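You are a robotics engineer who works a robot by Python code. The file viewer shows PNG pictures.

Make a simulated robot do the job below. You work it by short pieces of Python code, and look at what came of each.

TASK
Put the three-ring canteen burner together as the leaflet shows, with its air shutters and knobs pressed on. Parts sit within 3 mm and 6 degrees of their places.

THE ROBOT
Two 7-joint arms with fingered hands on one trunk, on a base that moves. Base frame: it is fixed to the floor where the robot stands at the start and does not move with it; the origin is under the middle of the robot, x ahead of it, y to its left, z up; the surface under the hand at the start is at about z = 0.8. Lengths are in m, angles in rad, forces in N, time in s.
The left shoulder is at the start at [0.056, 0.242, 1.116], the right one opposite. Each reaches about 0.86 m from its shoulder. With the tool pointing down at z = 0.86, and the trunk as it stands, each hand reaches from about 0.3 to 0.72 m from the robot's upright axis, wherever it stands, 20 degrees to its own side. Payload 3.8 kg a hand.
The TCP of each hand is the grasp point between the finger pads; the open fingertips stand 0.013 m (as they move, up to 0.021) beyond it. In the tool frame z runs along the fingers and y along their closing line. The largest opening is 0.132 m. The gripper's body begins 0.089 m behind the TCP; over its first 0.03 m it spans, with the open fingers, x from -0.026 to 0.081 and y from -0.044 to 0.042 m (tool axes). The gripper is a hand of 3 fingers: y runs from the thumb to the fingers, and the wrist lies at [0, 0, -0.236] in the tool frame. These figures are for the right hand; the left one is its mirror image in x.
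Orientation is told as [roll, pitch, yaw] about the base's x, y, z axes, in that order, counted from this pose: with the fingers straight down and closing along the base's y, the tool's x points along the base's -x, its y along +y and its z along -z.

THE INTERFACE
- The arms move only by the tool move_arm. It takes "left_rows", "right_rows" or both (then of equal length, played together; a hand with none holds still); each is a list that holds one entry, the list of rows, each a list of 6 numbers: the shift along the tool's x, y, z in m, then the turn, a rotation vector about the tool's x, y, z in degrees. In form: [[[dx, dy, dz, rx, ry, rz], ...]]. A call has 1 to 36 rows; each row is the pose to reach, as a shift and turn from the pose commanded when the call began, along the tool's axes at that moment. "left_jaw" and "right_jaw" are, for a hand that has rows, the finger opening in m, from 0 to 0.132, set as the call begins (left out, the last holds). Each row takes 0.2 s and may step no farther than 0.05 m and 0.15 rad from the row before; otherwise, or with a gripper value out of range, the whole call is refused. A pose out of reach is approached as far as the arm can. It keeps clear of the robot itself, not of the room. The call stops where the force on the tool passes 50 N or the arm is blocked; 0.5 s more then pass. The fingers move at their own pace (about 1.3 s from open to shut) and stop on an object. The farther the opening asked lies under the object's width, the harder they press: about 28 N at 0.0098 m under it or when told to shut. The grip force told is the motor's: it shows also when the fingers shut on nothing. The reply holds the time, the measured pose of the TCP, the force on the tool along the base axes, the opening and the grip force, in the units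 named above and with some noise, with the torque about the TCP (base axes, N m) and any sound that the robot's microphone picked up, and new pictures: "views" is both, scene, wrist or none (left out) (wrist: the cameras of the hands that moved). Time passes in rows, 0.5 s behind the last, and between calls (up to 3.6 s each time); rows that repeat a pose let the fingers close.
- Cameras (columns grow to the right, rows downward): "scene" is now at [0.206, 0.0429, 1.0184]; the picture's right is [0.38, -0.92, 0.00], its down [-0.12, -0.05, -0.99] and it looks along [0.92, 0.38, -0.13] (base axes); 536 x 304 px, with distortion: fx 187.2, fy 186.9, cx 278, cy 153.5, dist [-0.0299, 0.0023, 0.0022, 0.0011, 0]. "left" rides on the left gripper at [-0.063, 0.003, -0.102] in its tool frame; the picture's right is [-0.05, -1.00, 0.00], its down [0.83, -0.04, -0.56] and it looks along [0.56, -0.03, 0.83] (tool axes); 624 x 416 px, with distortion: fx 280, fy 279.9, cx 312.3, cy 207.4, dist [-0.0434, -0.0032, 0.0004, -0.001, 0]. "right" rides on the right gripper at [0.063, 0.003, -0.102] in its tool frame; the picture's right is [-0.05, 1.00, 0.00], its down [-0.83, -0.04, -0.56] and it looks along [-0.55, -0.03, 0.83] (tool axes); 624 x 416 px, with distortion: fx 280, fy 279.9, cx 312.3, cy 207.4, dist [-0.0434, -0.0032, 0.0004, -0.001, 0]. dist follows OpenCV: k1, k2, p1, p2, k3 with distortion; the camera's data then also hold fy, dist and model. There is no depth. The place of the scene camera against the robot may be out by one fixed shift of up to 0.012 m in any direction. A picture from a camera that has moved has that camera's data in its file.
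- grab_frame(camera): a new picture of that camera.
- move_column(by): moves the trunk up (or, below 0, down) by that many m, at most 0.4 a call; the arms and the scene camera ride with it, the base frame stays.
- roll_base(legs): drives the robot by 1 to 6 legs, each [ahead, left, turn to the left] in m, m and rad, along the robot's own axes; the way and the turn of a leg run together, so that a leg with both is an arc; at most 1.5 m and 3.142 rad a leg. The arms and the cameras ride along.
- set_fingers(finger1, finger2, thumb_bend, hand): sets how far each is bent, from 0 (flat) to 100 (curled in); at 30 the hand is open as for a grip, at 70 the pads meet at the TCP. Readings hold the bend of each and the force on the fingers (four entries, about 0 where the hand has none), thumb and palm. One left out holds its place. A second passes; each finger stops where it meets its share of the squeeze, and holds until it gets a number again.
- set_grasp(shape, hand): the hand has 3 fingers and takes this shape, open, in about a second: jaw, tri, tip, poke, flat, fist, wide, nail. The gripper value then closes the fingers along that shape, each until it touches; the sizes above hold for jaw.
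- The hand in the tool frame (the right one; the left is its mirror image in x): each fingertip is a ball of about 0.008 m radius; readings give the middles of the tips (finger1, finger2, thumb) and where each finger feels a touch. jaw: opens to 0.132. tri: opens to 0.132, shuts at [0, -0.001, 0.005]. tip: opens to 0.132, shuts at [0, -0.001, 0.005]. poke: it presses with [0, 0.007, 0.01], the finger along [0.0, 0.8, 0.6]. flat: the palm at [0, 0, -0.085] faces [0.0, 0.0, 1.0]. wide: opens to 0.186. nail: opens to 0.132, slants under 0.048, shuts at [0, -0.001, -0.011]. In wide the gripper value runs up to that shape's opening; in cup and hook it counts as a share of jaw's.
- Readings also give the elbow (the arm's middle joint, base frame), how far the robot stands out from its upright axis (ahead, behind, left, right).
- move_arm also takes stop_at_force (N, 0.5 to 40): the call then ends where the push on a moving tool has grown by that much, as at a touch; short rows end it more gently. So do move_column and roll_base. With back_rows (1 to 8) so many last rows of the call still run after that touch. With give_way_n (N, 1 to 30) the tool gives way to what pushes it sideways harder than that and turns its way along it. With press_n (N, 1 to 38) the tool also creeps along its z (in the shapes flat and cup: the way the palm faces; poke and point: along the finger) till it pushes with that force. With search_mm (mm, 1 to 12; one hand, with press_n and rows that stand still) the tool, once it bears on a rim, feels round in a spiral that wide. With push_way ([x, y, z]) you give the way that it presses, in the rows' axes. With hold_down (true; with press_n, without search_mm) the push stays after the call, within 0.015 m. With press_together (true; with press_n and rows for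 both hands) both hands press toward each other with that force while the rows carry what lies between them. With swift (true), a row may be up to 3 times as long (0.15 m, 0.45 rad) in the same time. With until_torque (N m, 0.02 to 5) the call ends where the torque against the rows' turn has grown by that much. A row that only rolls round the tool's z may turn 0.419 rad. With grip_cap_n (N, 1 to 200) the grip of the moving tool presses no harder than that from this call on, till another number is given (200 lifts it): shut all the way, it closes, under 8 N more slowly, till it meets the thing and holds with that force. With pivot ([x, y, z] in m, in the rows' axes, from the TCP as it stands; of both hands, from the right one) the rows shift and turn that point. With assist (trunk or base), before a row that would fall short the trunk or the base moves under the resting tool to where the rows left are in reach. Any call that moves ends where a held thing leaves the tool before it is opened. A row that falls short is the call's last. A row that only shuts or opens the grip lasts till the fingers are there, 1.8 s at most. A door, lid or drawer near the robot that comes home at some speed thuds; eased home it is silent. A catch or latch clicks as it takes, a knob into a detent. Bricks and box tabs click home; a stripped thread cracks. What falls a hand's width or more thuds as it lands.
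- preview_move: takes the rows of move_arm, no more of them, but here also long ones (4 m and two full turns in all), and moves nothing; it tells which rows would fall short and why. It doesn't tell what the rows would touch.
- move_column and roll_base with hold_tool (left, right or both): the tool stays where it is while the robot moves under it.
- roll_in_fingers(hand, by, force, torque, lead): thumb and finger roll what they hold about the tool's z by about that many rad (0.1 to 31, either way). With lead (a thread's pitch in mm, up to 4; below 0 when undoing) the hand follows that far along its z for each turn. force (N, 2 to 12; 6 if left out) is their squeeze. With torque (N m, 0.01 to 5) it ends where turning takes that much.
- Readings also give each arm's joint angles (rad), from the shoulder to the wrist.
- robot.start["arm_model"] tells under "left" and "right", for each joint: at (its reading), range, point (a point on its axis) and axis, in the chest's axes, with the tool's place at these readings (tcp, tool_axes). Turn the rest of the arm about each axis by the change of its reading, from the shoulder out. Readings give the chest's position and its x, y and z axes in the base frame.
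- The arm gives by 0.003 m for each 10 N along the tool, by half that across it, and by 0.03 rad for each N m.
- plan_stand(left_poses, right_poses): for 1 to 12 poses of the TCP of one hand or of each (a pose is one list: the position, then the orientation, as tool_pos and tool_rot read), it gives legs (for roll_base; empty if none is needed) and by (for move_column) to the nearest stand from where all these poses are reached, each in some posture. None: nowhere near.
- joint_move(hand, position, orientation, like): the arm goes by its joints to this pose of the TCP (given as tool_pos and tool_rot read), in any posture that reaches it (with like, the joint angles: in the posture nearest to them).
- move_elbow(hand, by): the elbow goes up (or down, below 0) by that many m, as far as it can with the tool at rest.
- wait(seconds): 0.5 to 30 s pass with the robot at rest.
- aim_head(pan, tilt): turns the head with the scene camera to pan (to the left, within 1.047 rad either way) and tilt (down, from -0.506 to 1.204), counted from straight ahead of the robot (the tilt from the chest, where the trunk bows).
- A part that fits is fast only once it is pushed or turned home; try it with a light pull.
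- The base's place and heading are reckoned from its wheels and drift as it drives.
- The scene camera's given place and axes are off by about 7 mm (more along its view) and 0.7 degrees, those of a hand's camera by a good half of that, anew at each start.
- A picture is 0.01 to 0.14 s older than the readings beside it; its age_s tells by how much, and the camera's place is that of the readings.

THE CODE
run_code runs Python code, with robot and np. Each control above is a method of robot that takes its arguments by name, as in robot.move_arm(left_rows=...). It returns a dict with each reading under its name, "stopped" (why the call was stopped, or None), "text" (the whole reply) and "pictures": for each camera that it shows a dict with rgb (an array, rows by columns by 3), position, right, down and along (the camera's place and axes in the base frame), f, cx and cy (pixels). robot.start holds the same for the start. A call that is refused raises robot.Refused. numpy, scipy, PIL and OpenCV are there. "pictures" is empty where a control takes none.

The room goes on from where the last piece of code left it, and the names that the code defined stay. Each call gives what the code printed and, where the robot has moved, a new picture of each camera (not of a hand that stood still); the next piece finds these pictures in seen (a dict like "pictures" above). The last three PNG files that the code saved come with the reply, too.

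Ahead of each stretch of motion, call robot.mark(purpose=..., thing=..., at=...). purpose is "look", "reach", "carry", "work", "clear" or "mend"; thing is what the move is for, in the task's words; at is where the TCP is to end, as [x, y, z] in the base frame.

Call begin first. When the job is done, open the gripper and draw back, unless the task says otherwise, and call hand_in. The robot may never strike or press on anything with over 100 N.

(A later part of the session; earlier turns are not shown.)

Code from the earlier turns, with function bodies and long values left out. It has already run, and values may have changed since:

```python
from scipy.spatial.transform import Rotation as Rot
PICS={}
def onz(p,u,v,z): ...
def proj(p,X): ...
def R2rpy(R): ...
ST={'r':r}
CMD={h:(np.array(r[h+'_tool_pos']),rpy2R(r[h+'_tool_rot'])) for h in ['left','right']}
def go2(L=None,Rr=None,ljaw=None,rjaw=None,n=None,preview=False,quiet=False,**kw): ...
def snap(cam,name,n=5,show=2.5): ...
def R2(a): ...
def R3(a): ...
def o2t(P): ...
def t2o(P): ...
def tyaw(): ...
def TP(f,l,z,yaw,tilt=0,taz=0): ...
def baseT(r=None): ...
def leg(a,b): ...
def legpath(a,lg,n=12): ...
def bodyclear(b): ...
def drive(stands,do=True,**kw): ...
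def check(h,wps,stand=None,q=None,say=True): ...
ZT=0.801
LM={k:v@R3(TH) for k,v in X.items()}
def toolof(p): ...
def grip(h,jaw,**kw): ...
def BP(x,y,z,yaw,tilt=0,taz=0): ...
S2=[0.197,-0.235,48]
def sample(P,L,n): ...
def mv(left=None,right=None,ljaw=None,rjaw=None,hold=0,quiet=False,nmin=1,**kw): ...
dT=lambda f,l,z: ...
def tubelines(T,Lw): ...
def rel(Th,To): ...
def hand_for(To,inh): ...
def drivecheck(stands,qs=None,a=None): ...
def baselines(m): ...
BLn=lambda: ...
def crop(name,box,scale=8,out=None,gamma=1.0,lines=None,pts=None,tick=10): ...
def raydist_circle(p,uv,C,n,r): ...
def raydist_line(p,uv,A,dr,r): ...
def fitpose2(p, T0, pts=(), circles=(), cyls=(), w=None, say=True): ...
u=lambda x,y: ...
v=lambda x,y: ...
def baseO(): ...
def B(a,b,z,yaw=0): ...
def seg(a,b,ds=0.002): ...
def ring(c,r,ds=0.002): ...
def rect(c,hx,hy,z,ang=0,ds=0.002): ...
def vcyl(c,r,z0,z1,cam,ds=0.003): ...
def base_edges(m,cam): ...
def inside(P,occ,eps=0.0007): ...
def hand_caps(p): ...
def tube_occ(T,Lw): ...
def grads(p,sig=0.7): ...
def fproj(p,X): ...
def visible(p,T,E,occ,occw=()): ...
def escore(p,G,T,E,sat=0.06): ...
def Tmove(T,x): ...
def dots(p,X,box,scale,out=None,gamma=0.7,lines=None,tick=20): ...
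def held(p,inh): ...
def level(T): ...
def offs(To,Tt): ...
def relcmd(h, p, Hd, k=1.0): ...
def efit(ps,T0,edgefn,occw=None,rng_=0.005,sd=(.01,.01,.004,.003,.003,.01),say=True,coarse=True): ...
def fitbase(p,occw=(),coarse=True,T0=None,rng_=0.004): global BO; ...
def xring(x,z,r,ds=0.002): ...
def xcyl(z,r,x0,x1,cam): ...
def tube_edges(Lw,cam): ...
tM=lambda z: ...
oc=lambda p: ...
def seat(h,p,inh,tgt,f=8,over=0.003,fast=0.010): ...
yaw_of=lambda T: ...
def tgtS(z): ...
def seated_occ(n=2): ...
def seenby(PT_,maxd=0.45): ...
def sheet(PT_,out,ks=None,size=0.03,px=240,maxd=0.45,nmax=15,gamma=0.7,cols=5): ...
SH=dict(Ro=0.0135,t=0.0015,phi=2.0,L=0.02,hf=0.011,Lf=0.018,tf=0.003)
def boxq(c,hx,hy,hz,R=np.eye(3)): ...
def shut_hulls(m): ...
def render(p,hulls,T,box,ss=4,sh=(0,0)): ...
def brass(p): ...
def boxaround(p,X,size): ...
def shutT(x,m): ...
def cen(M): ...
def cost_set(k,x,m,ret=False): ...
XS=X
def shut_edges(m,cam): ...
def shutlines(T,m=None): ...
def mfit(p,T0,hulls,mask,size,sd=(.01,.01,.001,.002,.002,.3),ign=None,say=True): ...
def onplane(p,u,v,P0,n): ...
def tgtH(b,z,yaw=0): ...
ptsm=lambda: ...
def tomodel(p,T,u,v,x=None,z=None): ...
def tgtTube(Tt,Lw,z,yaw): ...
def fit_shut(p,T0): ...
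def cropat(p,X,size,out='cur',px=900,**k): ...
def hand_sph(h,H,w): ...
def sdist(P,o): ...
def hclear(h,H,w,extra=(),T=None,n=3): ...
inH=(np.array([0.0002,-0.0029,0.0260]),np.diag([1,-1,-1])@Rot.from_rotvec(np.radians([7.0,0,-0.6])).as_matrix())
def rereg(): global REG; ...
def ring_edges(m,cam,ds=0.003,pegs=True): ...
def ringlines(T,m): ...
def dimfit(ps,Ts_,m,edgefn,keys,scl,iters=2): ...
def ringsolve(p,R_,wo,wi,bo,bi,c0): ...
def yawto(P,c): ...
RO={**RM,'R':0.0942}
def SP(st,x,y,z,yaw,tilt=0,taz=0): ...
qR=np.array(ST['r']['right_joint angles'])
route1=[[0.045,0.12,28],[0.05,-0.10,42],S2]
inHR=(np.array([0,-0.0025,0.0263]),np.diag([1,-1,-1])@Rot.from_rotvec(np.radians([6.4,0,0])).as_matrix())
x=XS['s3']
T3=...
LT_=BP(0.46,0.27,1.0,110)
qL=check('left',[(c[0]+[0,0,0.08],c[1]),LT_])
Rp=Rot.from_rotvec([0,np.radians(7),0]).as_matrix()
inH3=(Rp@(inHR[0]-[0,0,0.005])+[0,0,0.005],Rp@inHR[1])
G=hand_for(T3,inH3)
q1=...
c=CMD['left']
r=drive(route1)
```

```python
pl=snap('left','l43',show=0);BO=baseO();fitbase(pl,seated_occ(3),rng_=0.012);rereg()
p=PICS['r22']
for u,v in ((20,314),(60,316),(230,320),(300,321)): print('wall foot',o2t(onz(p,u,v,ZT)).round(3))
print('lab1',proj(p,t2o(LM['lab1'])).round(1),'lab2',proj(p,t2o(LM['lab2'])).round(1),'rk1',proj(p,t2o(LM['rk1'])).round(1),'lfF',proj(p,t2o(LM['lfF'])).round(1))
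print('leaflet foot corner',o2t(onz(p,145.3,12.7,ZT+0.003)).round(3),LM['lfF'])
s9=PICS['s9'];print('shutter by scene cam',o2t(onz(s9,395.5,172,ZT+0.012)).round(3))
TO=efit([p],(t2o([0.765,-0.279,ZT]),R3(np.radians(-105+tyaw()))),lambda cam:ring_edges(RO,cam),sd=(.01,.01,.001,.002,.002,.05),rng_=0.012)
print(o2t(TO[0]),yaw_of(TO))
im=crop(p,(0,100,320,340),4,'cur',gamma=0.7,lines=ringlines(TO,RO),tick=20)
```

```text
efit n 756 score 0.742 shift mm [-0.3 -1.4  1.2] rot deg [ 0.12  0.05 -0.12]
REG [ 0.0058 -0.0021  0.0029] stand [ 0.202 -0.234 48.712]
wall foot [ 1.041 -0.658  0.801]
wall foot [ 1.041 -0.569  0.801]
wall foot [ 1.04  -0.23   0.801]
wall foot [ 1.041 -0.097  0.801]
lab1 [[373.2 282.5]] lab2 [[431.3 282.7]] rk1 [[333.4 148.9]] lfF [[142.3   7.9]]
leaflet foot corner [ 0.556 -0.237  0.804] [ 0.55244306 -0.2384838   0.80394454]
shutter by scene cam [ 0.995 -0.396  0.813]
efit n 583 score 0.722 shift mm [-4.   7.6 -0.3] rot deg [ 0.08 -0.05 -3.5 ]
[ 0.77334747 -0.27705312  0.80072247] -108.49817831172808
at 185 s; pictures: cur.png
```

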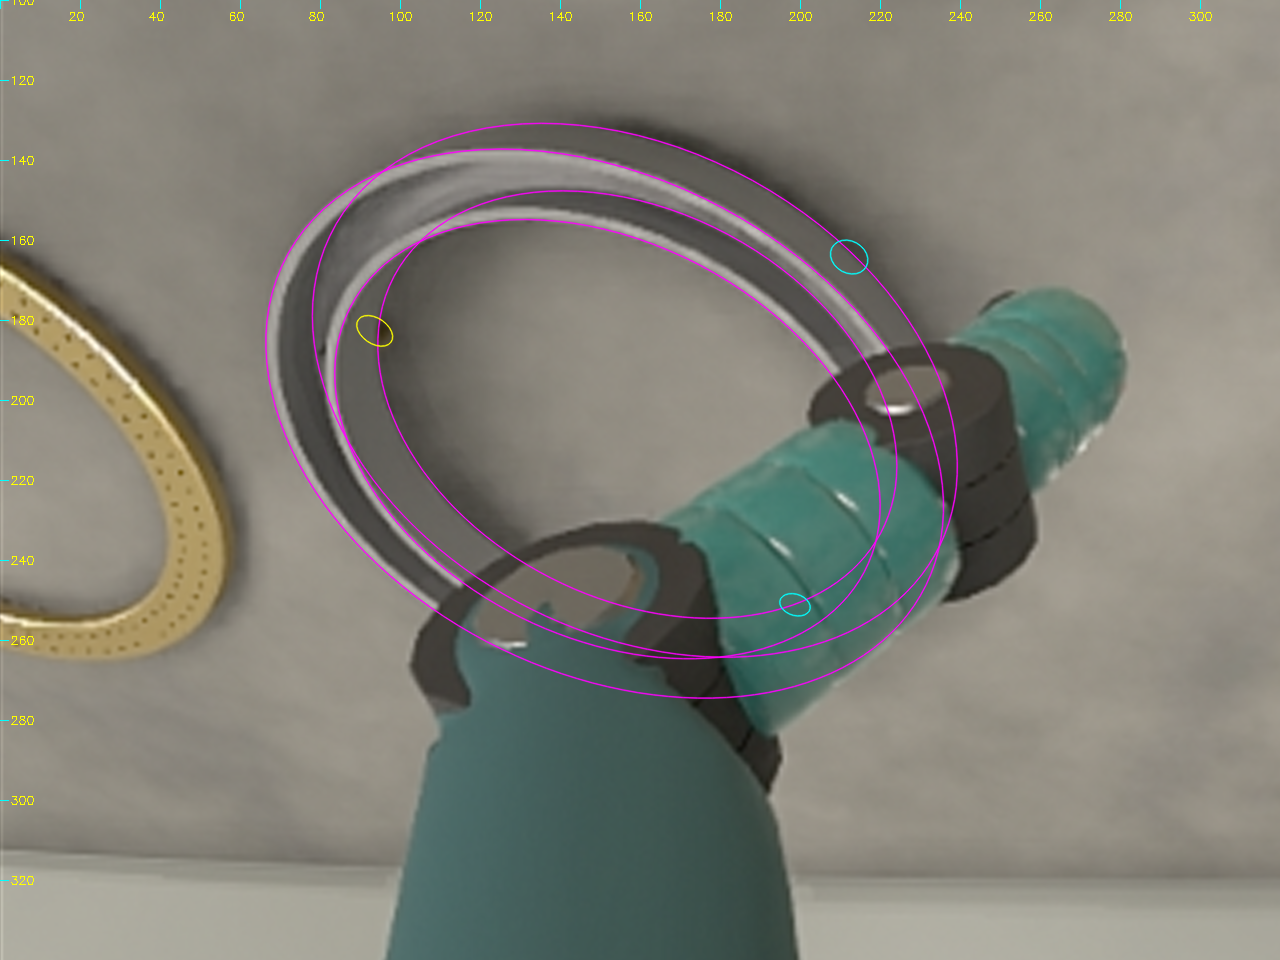

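```python
x=XS['s3'];T3=(t2o([x[0],x[1],ZT+0.006]),R3(x[2]+np.radians(tyaw())+np.pi));G=hand_for(T3,inH3)
wps=[TP(0.78,-0.15,1.01,10),(G[0]+[0,0,0.10]+dT(-0.04,0.03,0),G[1]),(G[0]+[0,0,0.045]+dT(-0.003,0.002,0),G[1],0.03),(G[0]+[0,0,0.03],G[1],0.008)]
check('right',[w[:2] for w in wps]);x_=go2(Rr=[w[:2] for w in wps],preview=True);assert 'every row is in reach' in x_['text']
robot.mark(purpose='reach',thing='air shutter',at=list(map(float,G[0])))
r=mv(right=wps,rjaw=0.017)
p=snap('right','r23',show=2)
Th=fit_shut(p,T3);im=cropat(p,Th[0],0.03,lines=shutlines(Th))
```

```text
right err max 0.0000/0.000 end 0.0000 q [ 0.75  1.58 -1.03  1.02  1.96 -1.1  -1.46] elbowT [ 0.688 -0.515  1.188] {'leaflet': (0.058, 'upper'), 'backwall': (0.018, 'hand')}
12 rows: every row is in reach
right fingertips at the last pose, as now bent (base frame): [[1.001, -0.201, 0.86], [1.022, -0.19, 0.862], [1.031, -0.235, 0.857]]
t 188.9 stopped: None | base [0.2327, -0.1957, 1.016] chest [0.2245, -0.2073, 1.1818]
right pos [1.0201, -0.2139, 0.8632] rot [ 6.4 -7.2 26. ] F [-0.2, 0.6, -0.1] M [-0.01, 0.01, 0.0] w 0.0159 g 0.1 q [0.742, 1.588, -1.012, 1.044, 1.96, -1.086, -1.449] elb [0.7603, -0.3941, 1.1898]
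  >> right joints allow a turn about the tool's z of: [4.538, -1.571]
  T [ 0.9762 -0.3824  0.8632] err [-0.0006  0.0034 -0.0002] elbowT [ 0.69  -0.517  1.19 ] ff [0.0, 0.0, 0.0, 0.1, 0.0, 0.0]
mfit res 51.1 of 1743 shift [-8.6 -6.6 -0.1] rot [0.  0.  0.7]
efit n 135 score 0.619 shift mm [-0.5  0.  -0. ] rot deg [-0.02 -0.01  0.79]
[ 0.9833 -0.3762  0.8069] -161.3 [-0.     -0.0034  0.0578]
at 189 s; pictures: scene, right, r23.png, cur.png
```

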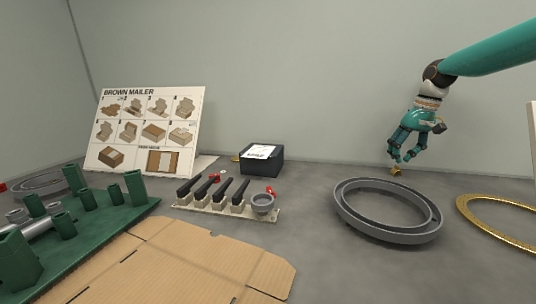

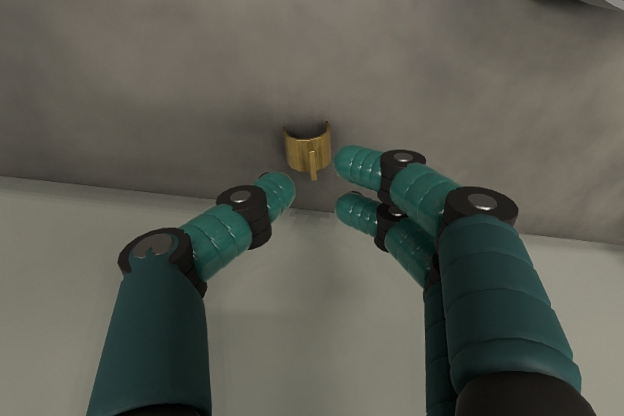

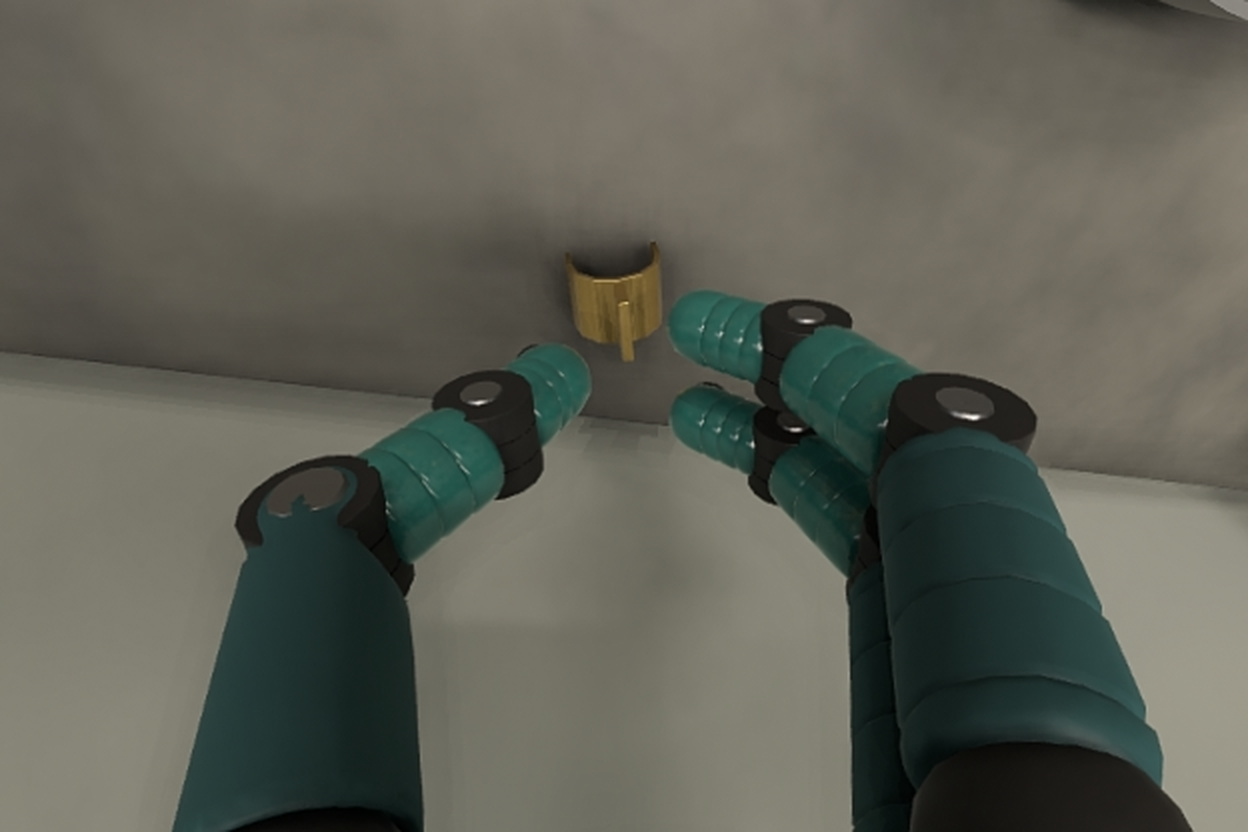

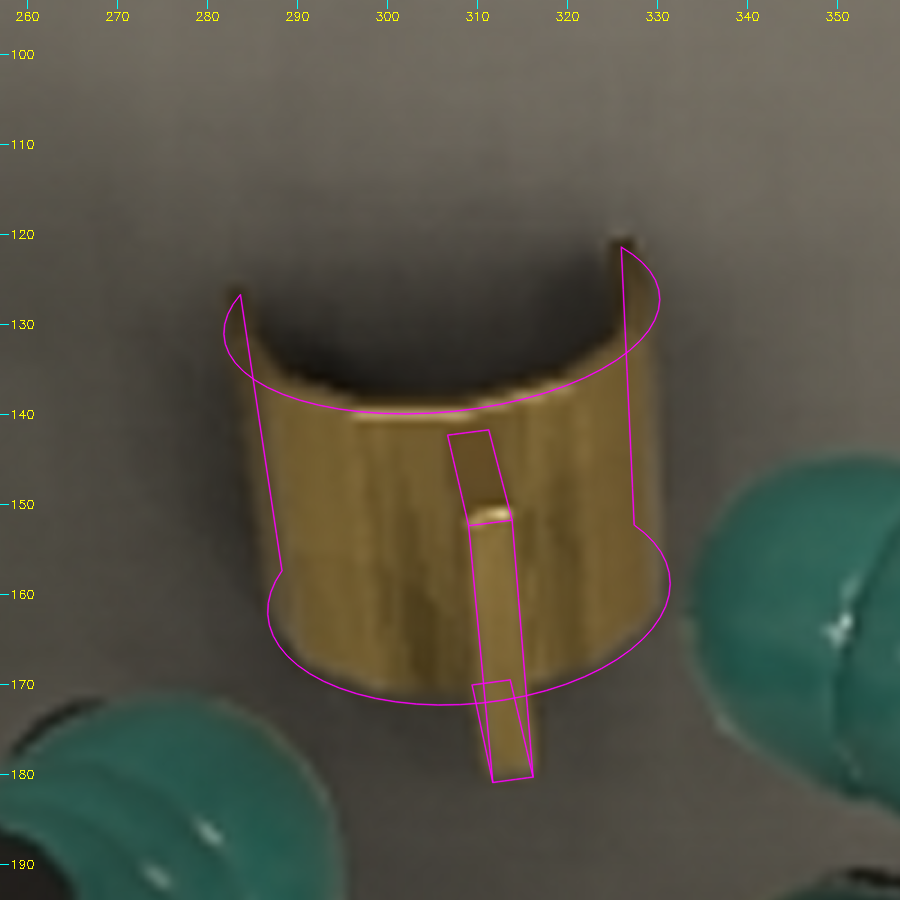

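```python
print([o2t(onz(p,u,v,ZT)).round(4) for u,v in ((100,184.5),(310,210),(560,238))])
G=hand_for((Th[0]+Th[1]@[0.0005,0,0],Th[1]),inH3);H=relcmd('right',p,(G[0]+[0,0,0.0003],G[1]));check('right',[G])
r=mv(right=[(H[0]+[0,0,0.012],H[1],0.008),(*H,0.005)],quiet=True,stop_at_force=10);print(r['stopped'],r['right_wrist_force'],r['right_finger forces'])
p=snap('right','r24',show=0);T1=efit([p],Th,lambda cam:shut_edges(SH,cam),sd=(.003,.003,.0005,.002,.002,.05),rng_=0.003);print(rel(toolof(p),T1)[0],inH3[0])
im=crop(p,(250,130,380,240),8,'cur',lines=shutlines(T1),tick=10)
e=rel(toolof(p),T1)[0]-inH3[0]
if abs(e[0])<0.0015 and abs(e[1])<0.003 and abs(e[2])<0.0015:
    r=grip('right',0.0,grip_cap_n=14)
    c=CMD['right']
    robot.mark(purpose='carry',thing='air shutter',at=list(map(float,B(-0.134,0,0.0455)[0])))
    r=mv(right=[(c[0]+[0,0,0.01],c[1],0.01),(c[0]+[0,0,0.04]+dT(-0.008,0.003,0),c[1],0.03)])
    p=snap('right','r25',show=0)
    im=crop(p,(250,130,380,240),8,'cur2',lines=shutlines(held(p,inH3)),tick=10)
```

```text
[array([ 1.0371, -0.4995,  0.801 ]), array([ 1.0387, -0.3601,  0.801 ]), array([ 1.0387, -0.0909,  0.801 ])]
right err max 0.0000/0.000 end 0.0000 q [ 0.75  1.49 -1.02  0.94  1.94 -1.08 -1.51] elbowT [ 0.696 -0.501  1.165] {'leaflet': (0.048, 'upper'), 'backwall': (0.011, 'hand')}
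None [0.4, 0.1, 0.0] [0.0, 0.0, 0.0, 0.1, 0.0, 0.1]
efit n 107 score 0.650 shift mm [ 0.7 -0.4 -0.2] rot deg [ 0.   -0.01 -0.3 ]
[ 0.00172441 -0.0022255   0.02753189] [ 0.00259582 -0.0025      0.02614123]
t 191.8 stopped: None | base [0.2327, -0.1957, 1.016] chest [0.2246, -0.2072, 1.1818]
right pos [1.0246, -0.2103, 0.8339] rot [ 6.5 -6.6 27.4] F [-0.1, -0.3, 1.0] M [-0.02, 0.03, -0.02] w 0.0002 g 13.8 q [0.742, 1.497, -1.009, 0.937, 1.943, -1.086, -1.518] elb [0.7638, -0.3789, 1.1651]
  >> left_mean force: [-0.05, 0.07, 0.01]
  >> right_mean force: [-0.13, -0.12, 0.25]
  >> right_touch: [[0.0111, 0.0059, 0.0101], [-0.0082, 0.0032, 0.0052], [0.0019, -0.003, 0.0076]]
  >> right joints allow a turn about the tool's z of: [4.538, -1.396]
  tips [[0.0119, 0.0092, 0.0061], [-0.0119, 0.008, 0.0063], [0.0003, -0.0073, 0.0044]] ff [3.7, 2.6, 0.0, 0.0, 6.3, 0.1] bend [69.0, 70.0, 70.0]
t 192.8 stopped: None | base [0.2327, -0.1957, 1.016] chest [0.2246, -0.2071, 1.1818]
right pos [1.016, -0.208, 0.8713] rot [ 6.5 -6.7 27.4] F [0.3, -1.1, -0.6] M [-0.01, -0.01, 0.01] w 0.0002 g 9.7 q [0.749, 1.592, -0.986, 1.059, 1.939, -1.119, -1.449] elb [0.7587, -0.3932, 1.1905]
  >> right_touch: [[0.0096, 0.0048, 0.0092], [-0.0077, 0.003, 0.0045], [0.0015, -0.0015, 0.0079]]
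  >> right joints allow a turn about the tool's z of: [4.538, -1.571]
  T [ 0.9731 -0.3759  0.8713] err [-0.0008  0.0025 -0.0014] elbowT [ 0.689 -0.516  1.19 ] ff [4.9, 4.2, 0.0, 0.1, 9.9, 0.0]
at 193 s; pictures: scene, right, cur.png, cur2.png
```

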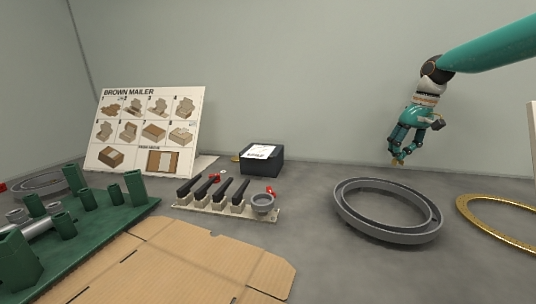

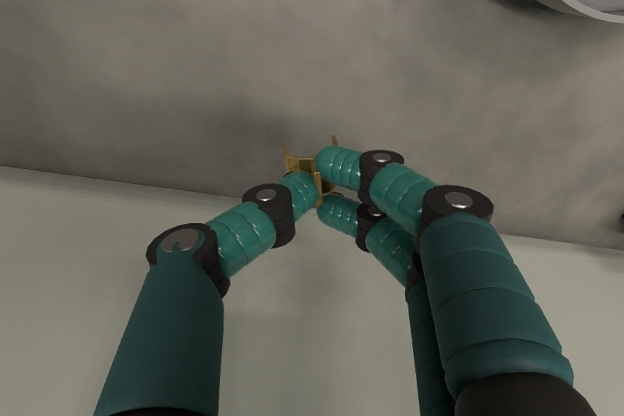

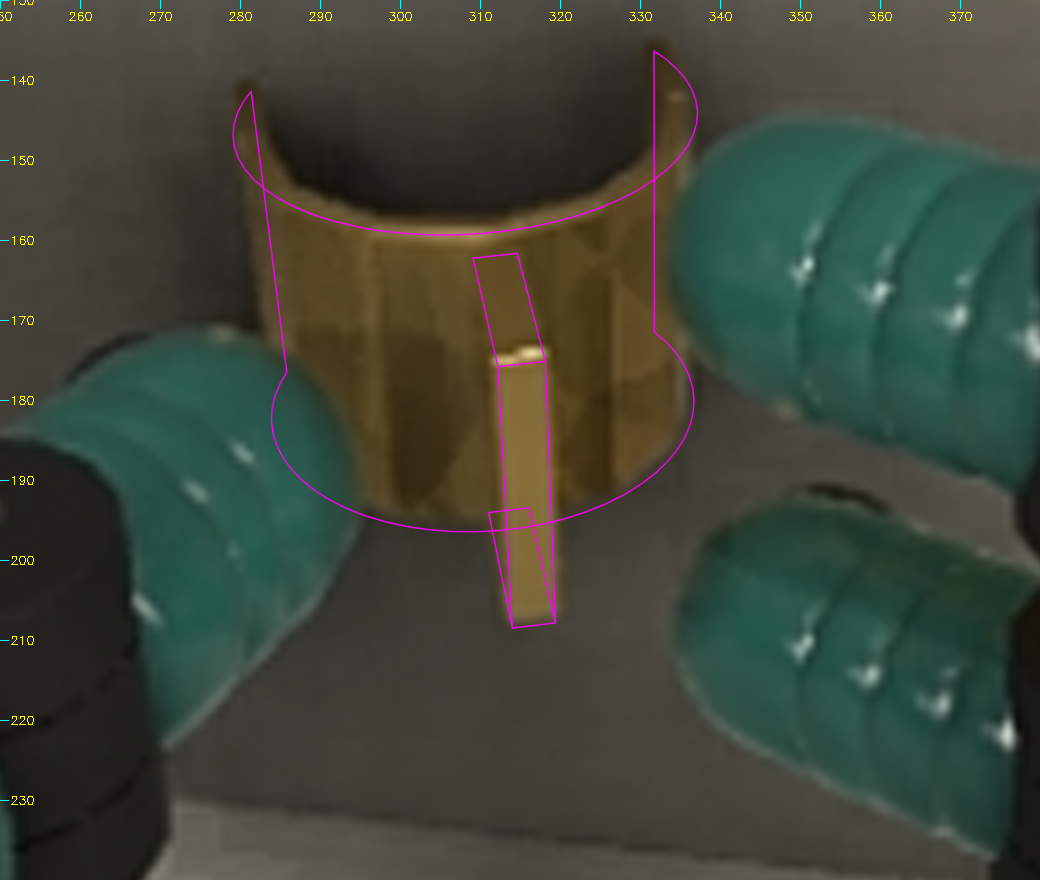

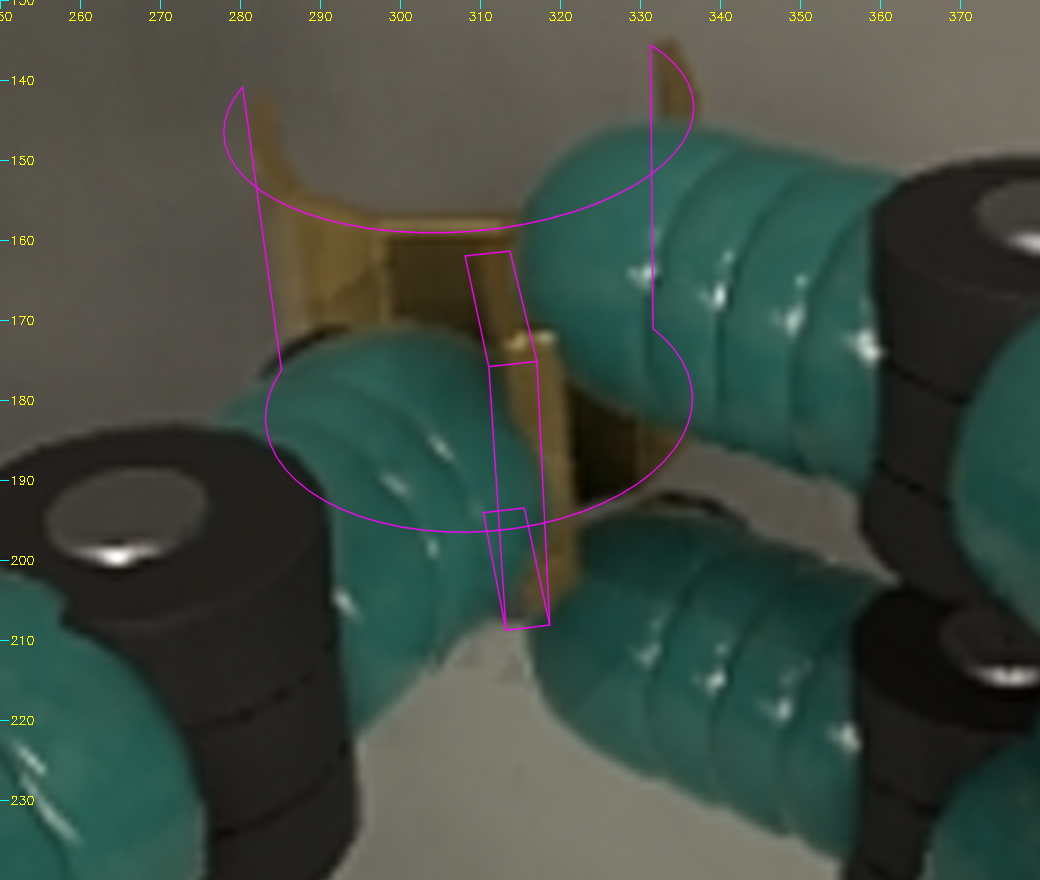

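```python
p24=PICS['r24'];a_=0.0105
# this shutter frame: +x toward the camera, +y toward the thumb (picture left)
LL_,LR_=[a_,0.0125,-0.006],[a_,-0.0125,-0.006];Fa,Fb,Fc=[0.009,0.00125,0.025],[0.009,-0.00125,0.025],[0.009,0.00125,0.014]
Tr=fitpose2(p24,T1,pts=[(LL_,(280.7,140)),(LR_,(332,135)),(Fa,(311.7,174.3)),(Fb,(318.3,173.6)),([-0.009,0.00125,0.025],(313.6,207.8)),([-0.009,-0.00125,0.025],(319.6,207.3))],w=[.005,.005,.0005,.002,.002,.05])
i0=rel(toolof(p24),Tr);eul=lambda i:np.degrees(Rot.from_matrix(np.diag([1,-1,-1])@i[1]).as_rotvec()).round(1)
print(i0[0].round(4),eul(i0))
cal=[tomodel(p24,Tr,u,v,x=x_) for u,v,x_ in ((280.7,140,a_),(332,135,a_),(311.7,174.3,.009),(318.3,173.6,.009),(309,161.5,.009),(296.3,157.5,a_))]
obs=[(283,141),(333.2,135),(313.3,172.3),(319.3,171.7),(310.3,160.8),(298,157.3)]
T2=fitpose2(p,held(p,i0),pts=list(zip(cal,obs)),cyls=[([0,-0.00125,0.025],[1,0,0],0.0,[(321,184),(322.2,199)])],w=[.002,.003,.003,.2,.1,.1])
i1=rel(toolof(p),T2);print(i1[0].round(4),eul(i1))
for t_ in ST['r']['right_fingertips']: print('tip in shutter frame',(i1[1].T@(np.array(t_)-i1[0])).round(4),(i0[1].T@(np.array(t_)-i0[0])).round(4))
for t_ in PICS['l37']['read']['left_fingertips']: print('   earlier grip',(inH[1].T@(np.array(t_)-inH[0])).round(4))
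im=crop(p,(250,130,380,240),8,'cur2',lines=shutlines(T2),tick=10)
```

```text
px [ 0.6 -0.  -0.6  0.   0.3  0.2 -0.3  0.3  0.2 -0.2 -0.3 -0.4] sd [0.0002 0.0002 0.0004 0.0019 0.0019 0.0087]
[ 0.0026 -0.0022  0.0269] [ 6.7 -6.7  0. ]
px [-0.2  0.5  0.1 -0.3 -0.   0.2  0.5 -0.1  0.3 -0.2  0.  -0.1  0.5  0.4] sd [0.0006 0.0005 0.0014 0.0087 0.0098 0.0118]
[ 0.0019 -0.001   0.0282] [ 6.3 -4.9  2.5]
tip in shutter frame [ 0.0112 -0.0072  0.022 ] [ 0.0113 -0.0079  0.0206]
tip in shutter frame [-0.012  -0.0068  0.0253] [-0.0118 -0.0085  0.0246]
tip in shutter frame [-0.0004  0.0082  0.0231] [-0.0008  0.007   0.022 ]
   earlier grip [-0.0113 -0.0076  0.0215]
   earlier grip [ 0.0117 -0.0074  0.0224]
   earlier grip [0.     0.0079 0.021 ]
at 193 s; pictures: cur2.png
```

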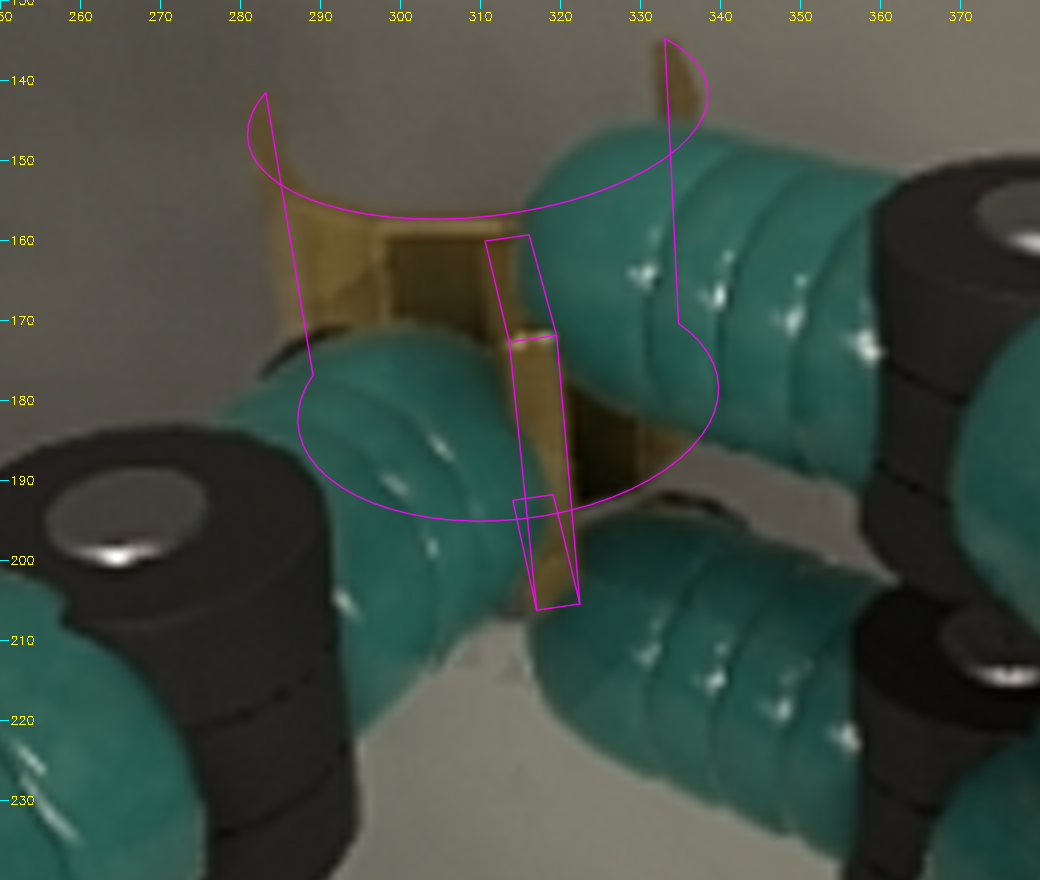

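```python
inH3=i1;c=CMD['right']
r=mv(right=[(c[0]+[0,0,0.035]+dT(-0.03,0.03,0),c[1]),TP(0.84,-0.17,0.96,12)])
p=snap('right','r26',show=0)
im=crop(p,(250,130,380,240),8,'cur2',lines=shutlines(held(p,inH3)),tick=10)
```

```text
t 194.8 stopped: None | base [0.2327, -0.1957, 1.016] chest [0.2231, -0.2095, 1.1827]
right pos [0.8517, -0.0215, 0.9599] rot [ 0.1 -0.2 21.4] F [0.4, 0.6, -0.7] M [-0.03, -0.02, 0.06] w 0.0002 g 10.0 q [1.171, 1.403, -1.002, 1.518, 1.614, -1.541, -0.548] elb [0.771, -0.3091, 1.205]
  >> right_touch: [[0.01, 0.0036, 0.0086], [-0.0079, 0.0039, 0.0041], [0.0006, -0.0019, 0.0062]]
  >> right joints allow a turn about the tool's z of: [3.491, -2.443]
  T [ 0.8418 -0.1648  0.9599] err [ 0.001   0.0054 -0.0001] elbowT [ 0.715 -0.435  1.205] ff [5.4, 4.2, 0.0, 0.0, 9.2, 0.0]
at 195 s; pictures: scene, right, cur2.png
```

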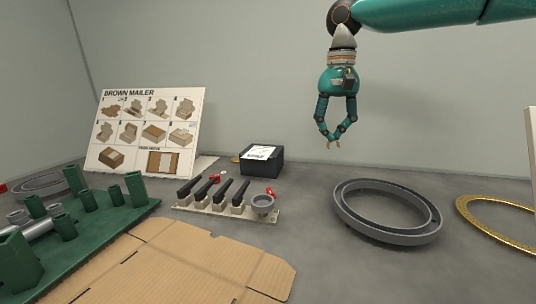

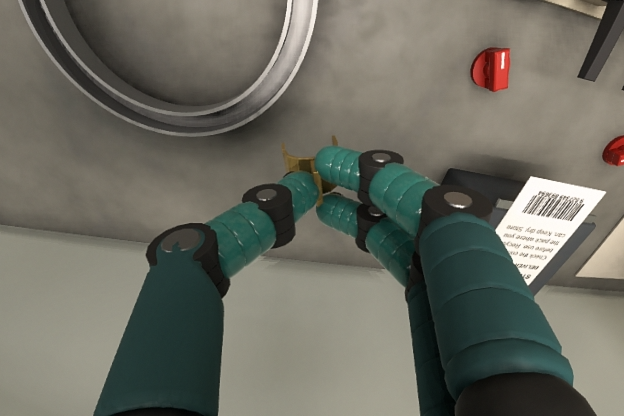

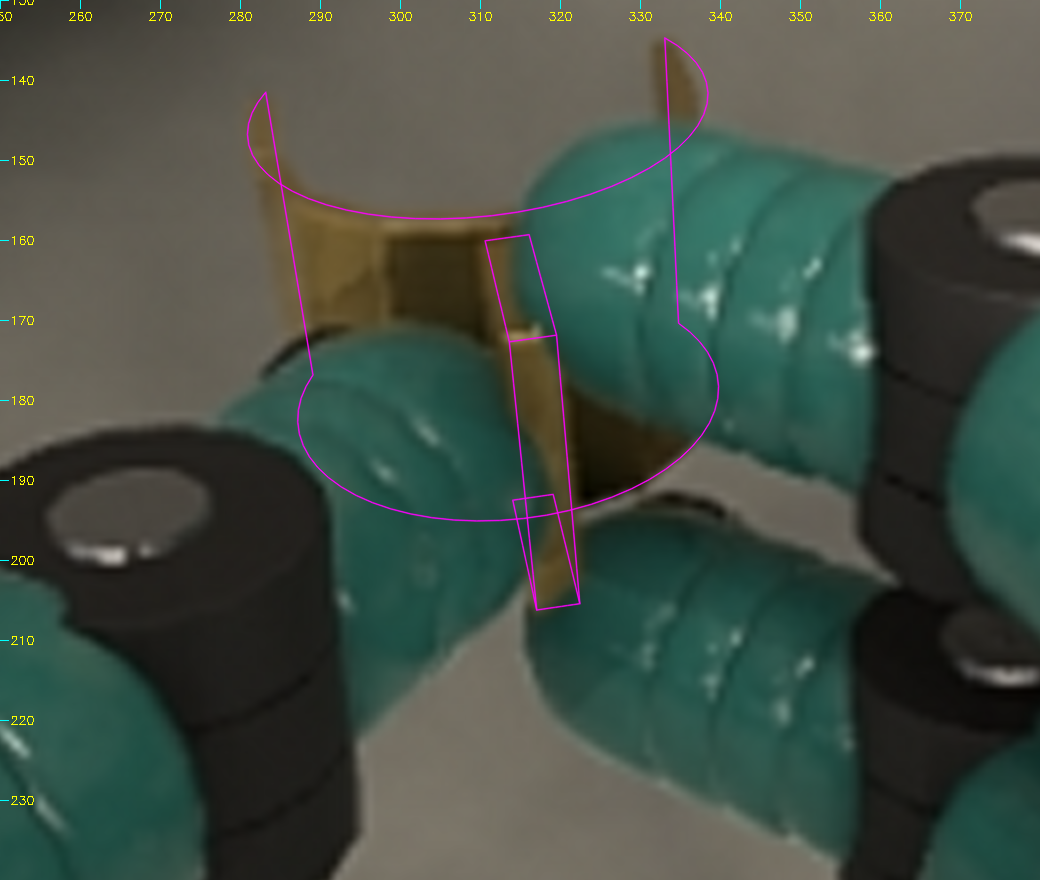

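```python
RT_=BP(0.50,-0.05,1.16,-20,10,0)
q2=check('right',[TP(0.72,-0.02,1.08,20),RT_])
L1=[0.12,-0.24,-35];route2=[[0.09,-0.22,10],L1]
drive(route2,do=False);drivecheck(route2,{'left':ST['r']['left_joint angles'],'right':q2})
r=mv(right=[TP(0.72,-0.02,1.08,20),RT_])
robot.mark(purpose='reach',thing='outer ring body',at=list(map(float,TO[0]+[0,0,0.03])))
r=drive(route2)
pl=snap('left','l44',show=2);p=snap('right','r27',show=0)
im=crop(p,(250,130,380,240),6,'cur2',lines=shutlines(held(p,inH3)),tick=10)
```

```text
right err max 0.0000/0.000 end 0.0000 q [ 1.84  0.68 -1.01  1.42  1.59 -1.85 -0.07] elbowT [ 0.645 -0.182  1.285] {'leaflet': (0.07, 'upper')}
leg [-0.093  0.069 -0.676] min clearance table, mailer [0.017 0.099]
leg [ 0.034 -0.013 -0.785] min clearance table, mailer [0.111 0.083]
arms on the drive: {('right', 'leaflet'): (0.081, 'tips'), ('left', 'leaflet'): (0.089, 'hand')}
t 197.7 stopped: None | base [0.2327, -0.1957, 1.016] chest [0.2229, -0.209, 1.1832]
right pos [0.5397, 0.2032, 1.1604] rot [ 3.8 -9.3 37.9] F [0.0, -0.1, -0.1] M [0.02, 0.04, 0.05] w 0.0002 g 9.8 q [1.899, 0.714, -1.122, 1.421, 1.674, -1.772, -0.084] elb [0.6624, -0.0804, 1.3077]
  >> right_touch: [[0.0097, 0.0035, 0.0082], [-0.0077, 0.0042, 0.0043], [0.0019, -0.0016, 0.007]]
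  >> right joints allow a turn about the tool's z of: [3.142, -2.793]
  T [0.5712 0.1083 1.1604] err [0.0011 0.0002 0.0004] elbowT [ 0.645 -0.192  1.308] ff [5.8, 4.0, 0.0, 0.0, 8.9, 0.1]
leg [-0.093  0.069 -0.676] min clearance table, mailer [0.017 0.099]
leg [ 0.034 -0.013 -0.785] min clearance table, mailer [0.111 0.083]
t 202.0 stopped: None | base [0.1512, -0.2093, -0.432] chest [0.1369, -0.2047, 1.1831]
left pos [0.6825, -0.1607, 0.9992] rot [-0.1  0.2 85. ] F [0.1, 0.5, -0.7] M [0.02, -0.01, -0.02] w 0.017 g 0.1 q [1.236, 1.154, -0.841, 1.772, -1.59, 1.765, 1.211] elb [0.5747, 0.112, 1.1817]
right pos [0.5836, -0.4685, 1.1612] rot [  3.5  -9.5 -45.1] F [-0.1, 0.5, -0.3] M [-0.01, -0.02, 0.0] w 0.0002 g 9.8 q [1.901, 0.712, -1.124, 1.422, 1.674, -1.775, -0.084] elb [0.3181, -0.6249, 1.3068]
  >> right_touch: [[0.0106, 0.0019, 0.0064], [-0.0071, 0.0049, 0.004], [0.0025, -0.0011, 0.0057]]
stand (table coords) [  0.12   -0.234 -34.253]
at 202 s; pictures: scene, right, left, l44.png, cur2.png
```

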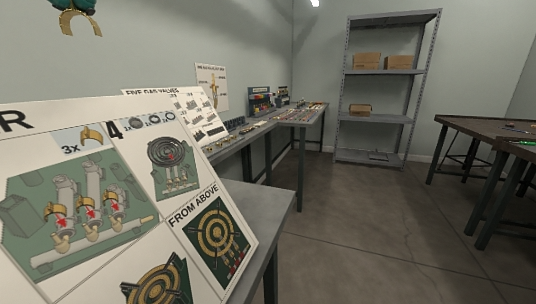

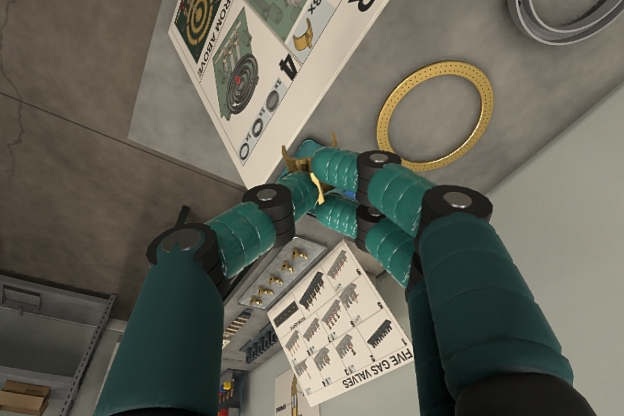

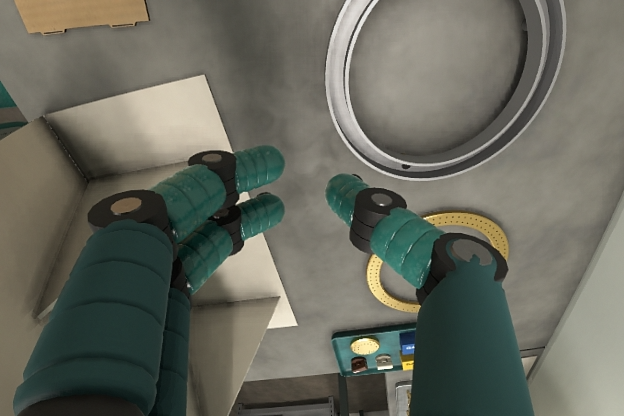

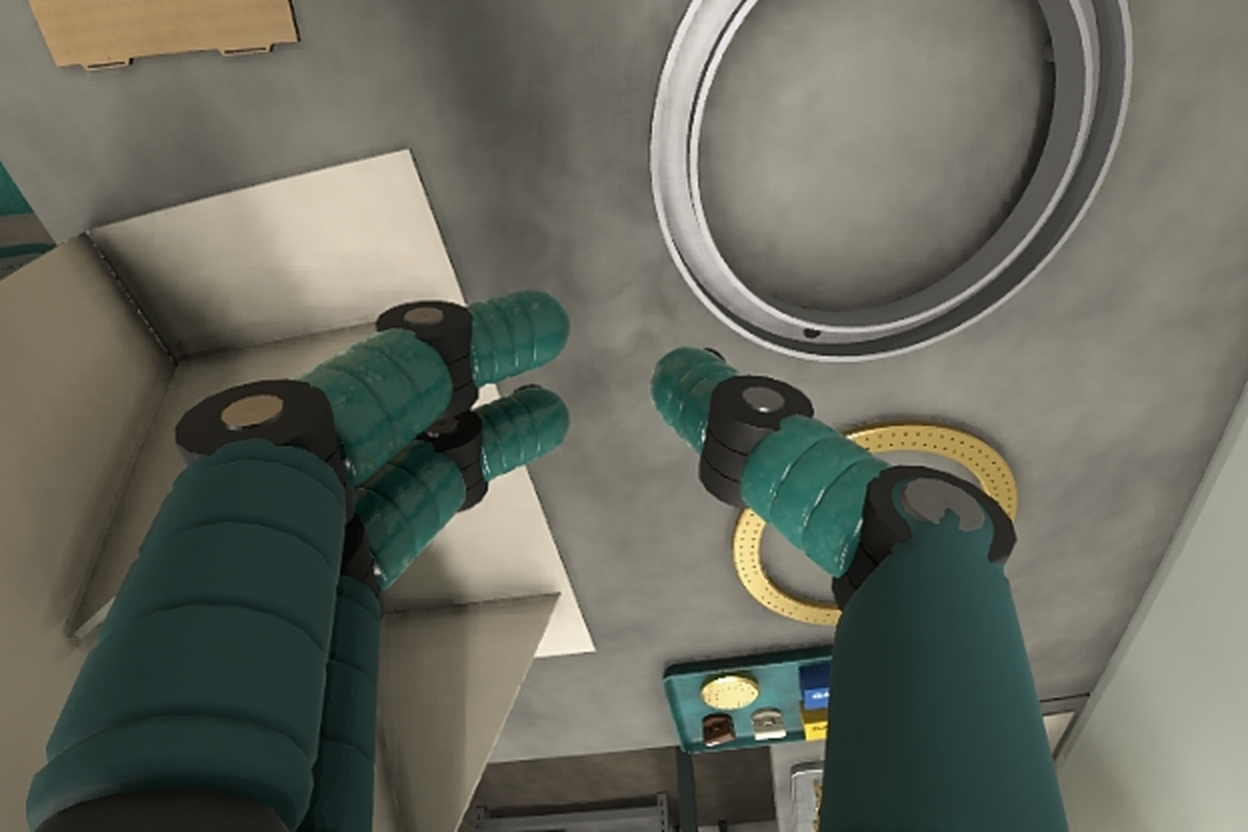

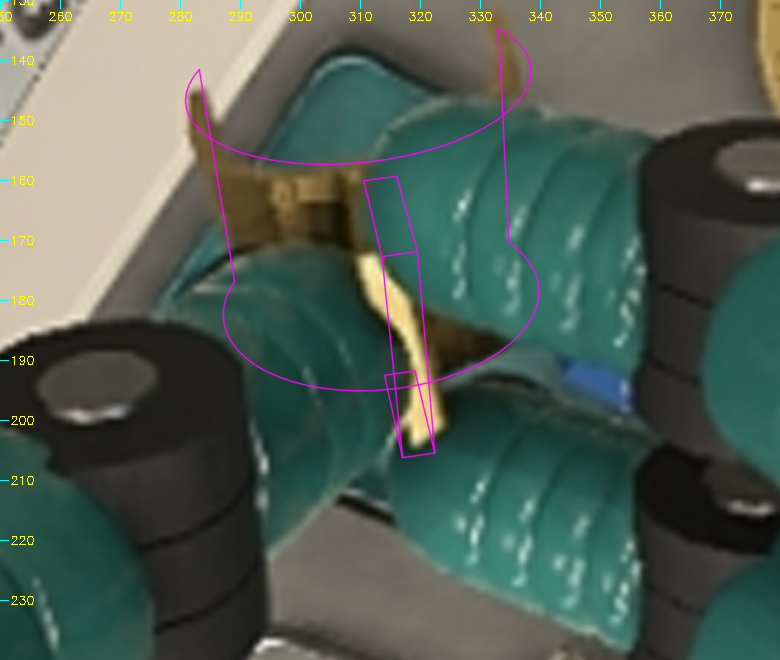

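```python
for k in ('l31','l34','l37','l39','l40','r25','r26','r27'):
    rd=PICS[k]['read'];h=PICS[k]['cam'];print(k,rd['time_s'],rd[h+'_grip_force'],rd[h+'_finger forces'],rd[h+'_bend'],rd[h+'_fingertips'],rd.get(h+'_touch'))
p=PICS['r27']
im=crop(p,(270,120,360,220),11,'cur2',gamma=0.8,tick=10)
im=crop('r26',(270,120,360,220),11,'cur',gamma=0.8,tick=10)
```

```text
l31 140.7 14.0 [7.6, 7.7, 0.1, 0.1, 14.3, 0.0] [70.0, 70.0, 70.0] [[-0.0124, 0.0068, 0.0061], [0.012, 0.0068, 0.0065], [-0.0001, -0.0074, 0.0048]] [[-0.0095, 0.0026, 0.0069], [0.0091, 0.0034, 0.0069], [-0.0005, -0.0021, 0.0067]]
l34 148.3 13.8 [11.0, 12.0, 0.0, 0.1, 14.9, 0.0] [70.0, 70.0, 70.0] [[-0.012, 0.0072, 0.0051], [0.012, 0.0068, 0.0065], [-0.0001, -0.0074, 0.0048]] [[-0.0107, 0.0033, 0.0084], [0.0101, 0.003, 0.0088], [-0.0005, -0.0023, 0.006]]
l37 158.6 13.9 [7.6, 7.7, 0.1, 0.0, 12.3, 0.0] [70.0, 71.0, 71.0] [[-0.0112, 0.0071, 0.0056], [0.0118, 0.0073, 0.0047], [0.0003, -0.0082, 0.0042]] [[-0.01, 0.0021, 0.006], [0.0078, 0.0029, 0.0072], [0.0003, -0.0016, 0.0059]]
l39 169.6 13.9 [6.7, 7.2, 0.1, 0.1, 12.5, 0.0] [71.0, 71.0, 71.0] [[-0.0112, 0.0071, 0.0056], [0.0118, 0.0058, 0.0044], [-0.0004, -0.0074, 0.0037]] [[-0.0095, 0.0018, 0.0049], [0.0077, 0.0019, 0.0073], [-0.0019, -0.0012, 0.0047]]
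l40 171.9 13.9 [6.5, 7.2, 0.0, 0.0, 12.4, 0.1] [71.0, 71.0, 71.0] [[-0.0112, 0.0071, 0.0056], [0.0118, 0.0058, 0.0044], [-0.0004, -0.0074, 0.0037]] [[-0.0094, 0.0015, 0.005], [0.0077, 0.0016, 0.0065], [-0.0015, -0.0019, 0.0046]]
r25 192.8 9.7 [4.9, 4.2, 0.0, 0.1, 9.9, 0.0] [70.0, 70.0, 70.0] [[0.0115, 0.0081, 0.0062], [-0.0119, 0.009, 0.005], [-0.0008, -0.0066, 0.0045]] [[0.0096, 0.0048, 0.0092], [-0.0077, 0.003, 0.0045], [0.0015, -0.0015, 0.0079]]
r26 194.8 10.0 [5.4, 4.2, 0.0, 0.0, 9.2, 0.0] [70.0, 70.0, 70.0] [[0.0115, 0.0081, 0.0062], [-0.0119, 0.009, 0.005], [-0.0008, -0.0066, 0.0045]] [[0.01, 0.0036, 0.0086], [-0.0079, 0.0039, 0.0041], [0.0006, -0.0019, 0.0062]]
r27 202.0 9.8 [5.3, 4.9, 0.1, 0.0, 8.9, 0.0] [71.0, 70.0, 70.0] [[0.0113, 0.0069, 0.0037], [-0.0127, 0.007, 0.0047], [-0.0008, -0.0066, 0.0045]] [[0.0106, 0.0019, 0.0064], [-0.0071, 0.0049, 0.004], [0.0025, -0.0011, 0.0057]]
at 202 s; pictures: cur2.png, cur.png
```

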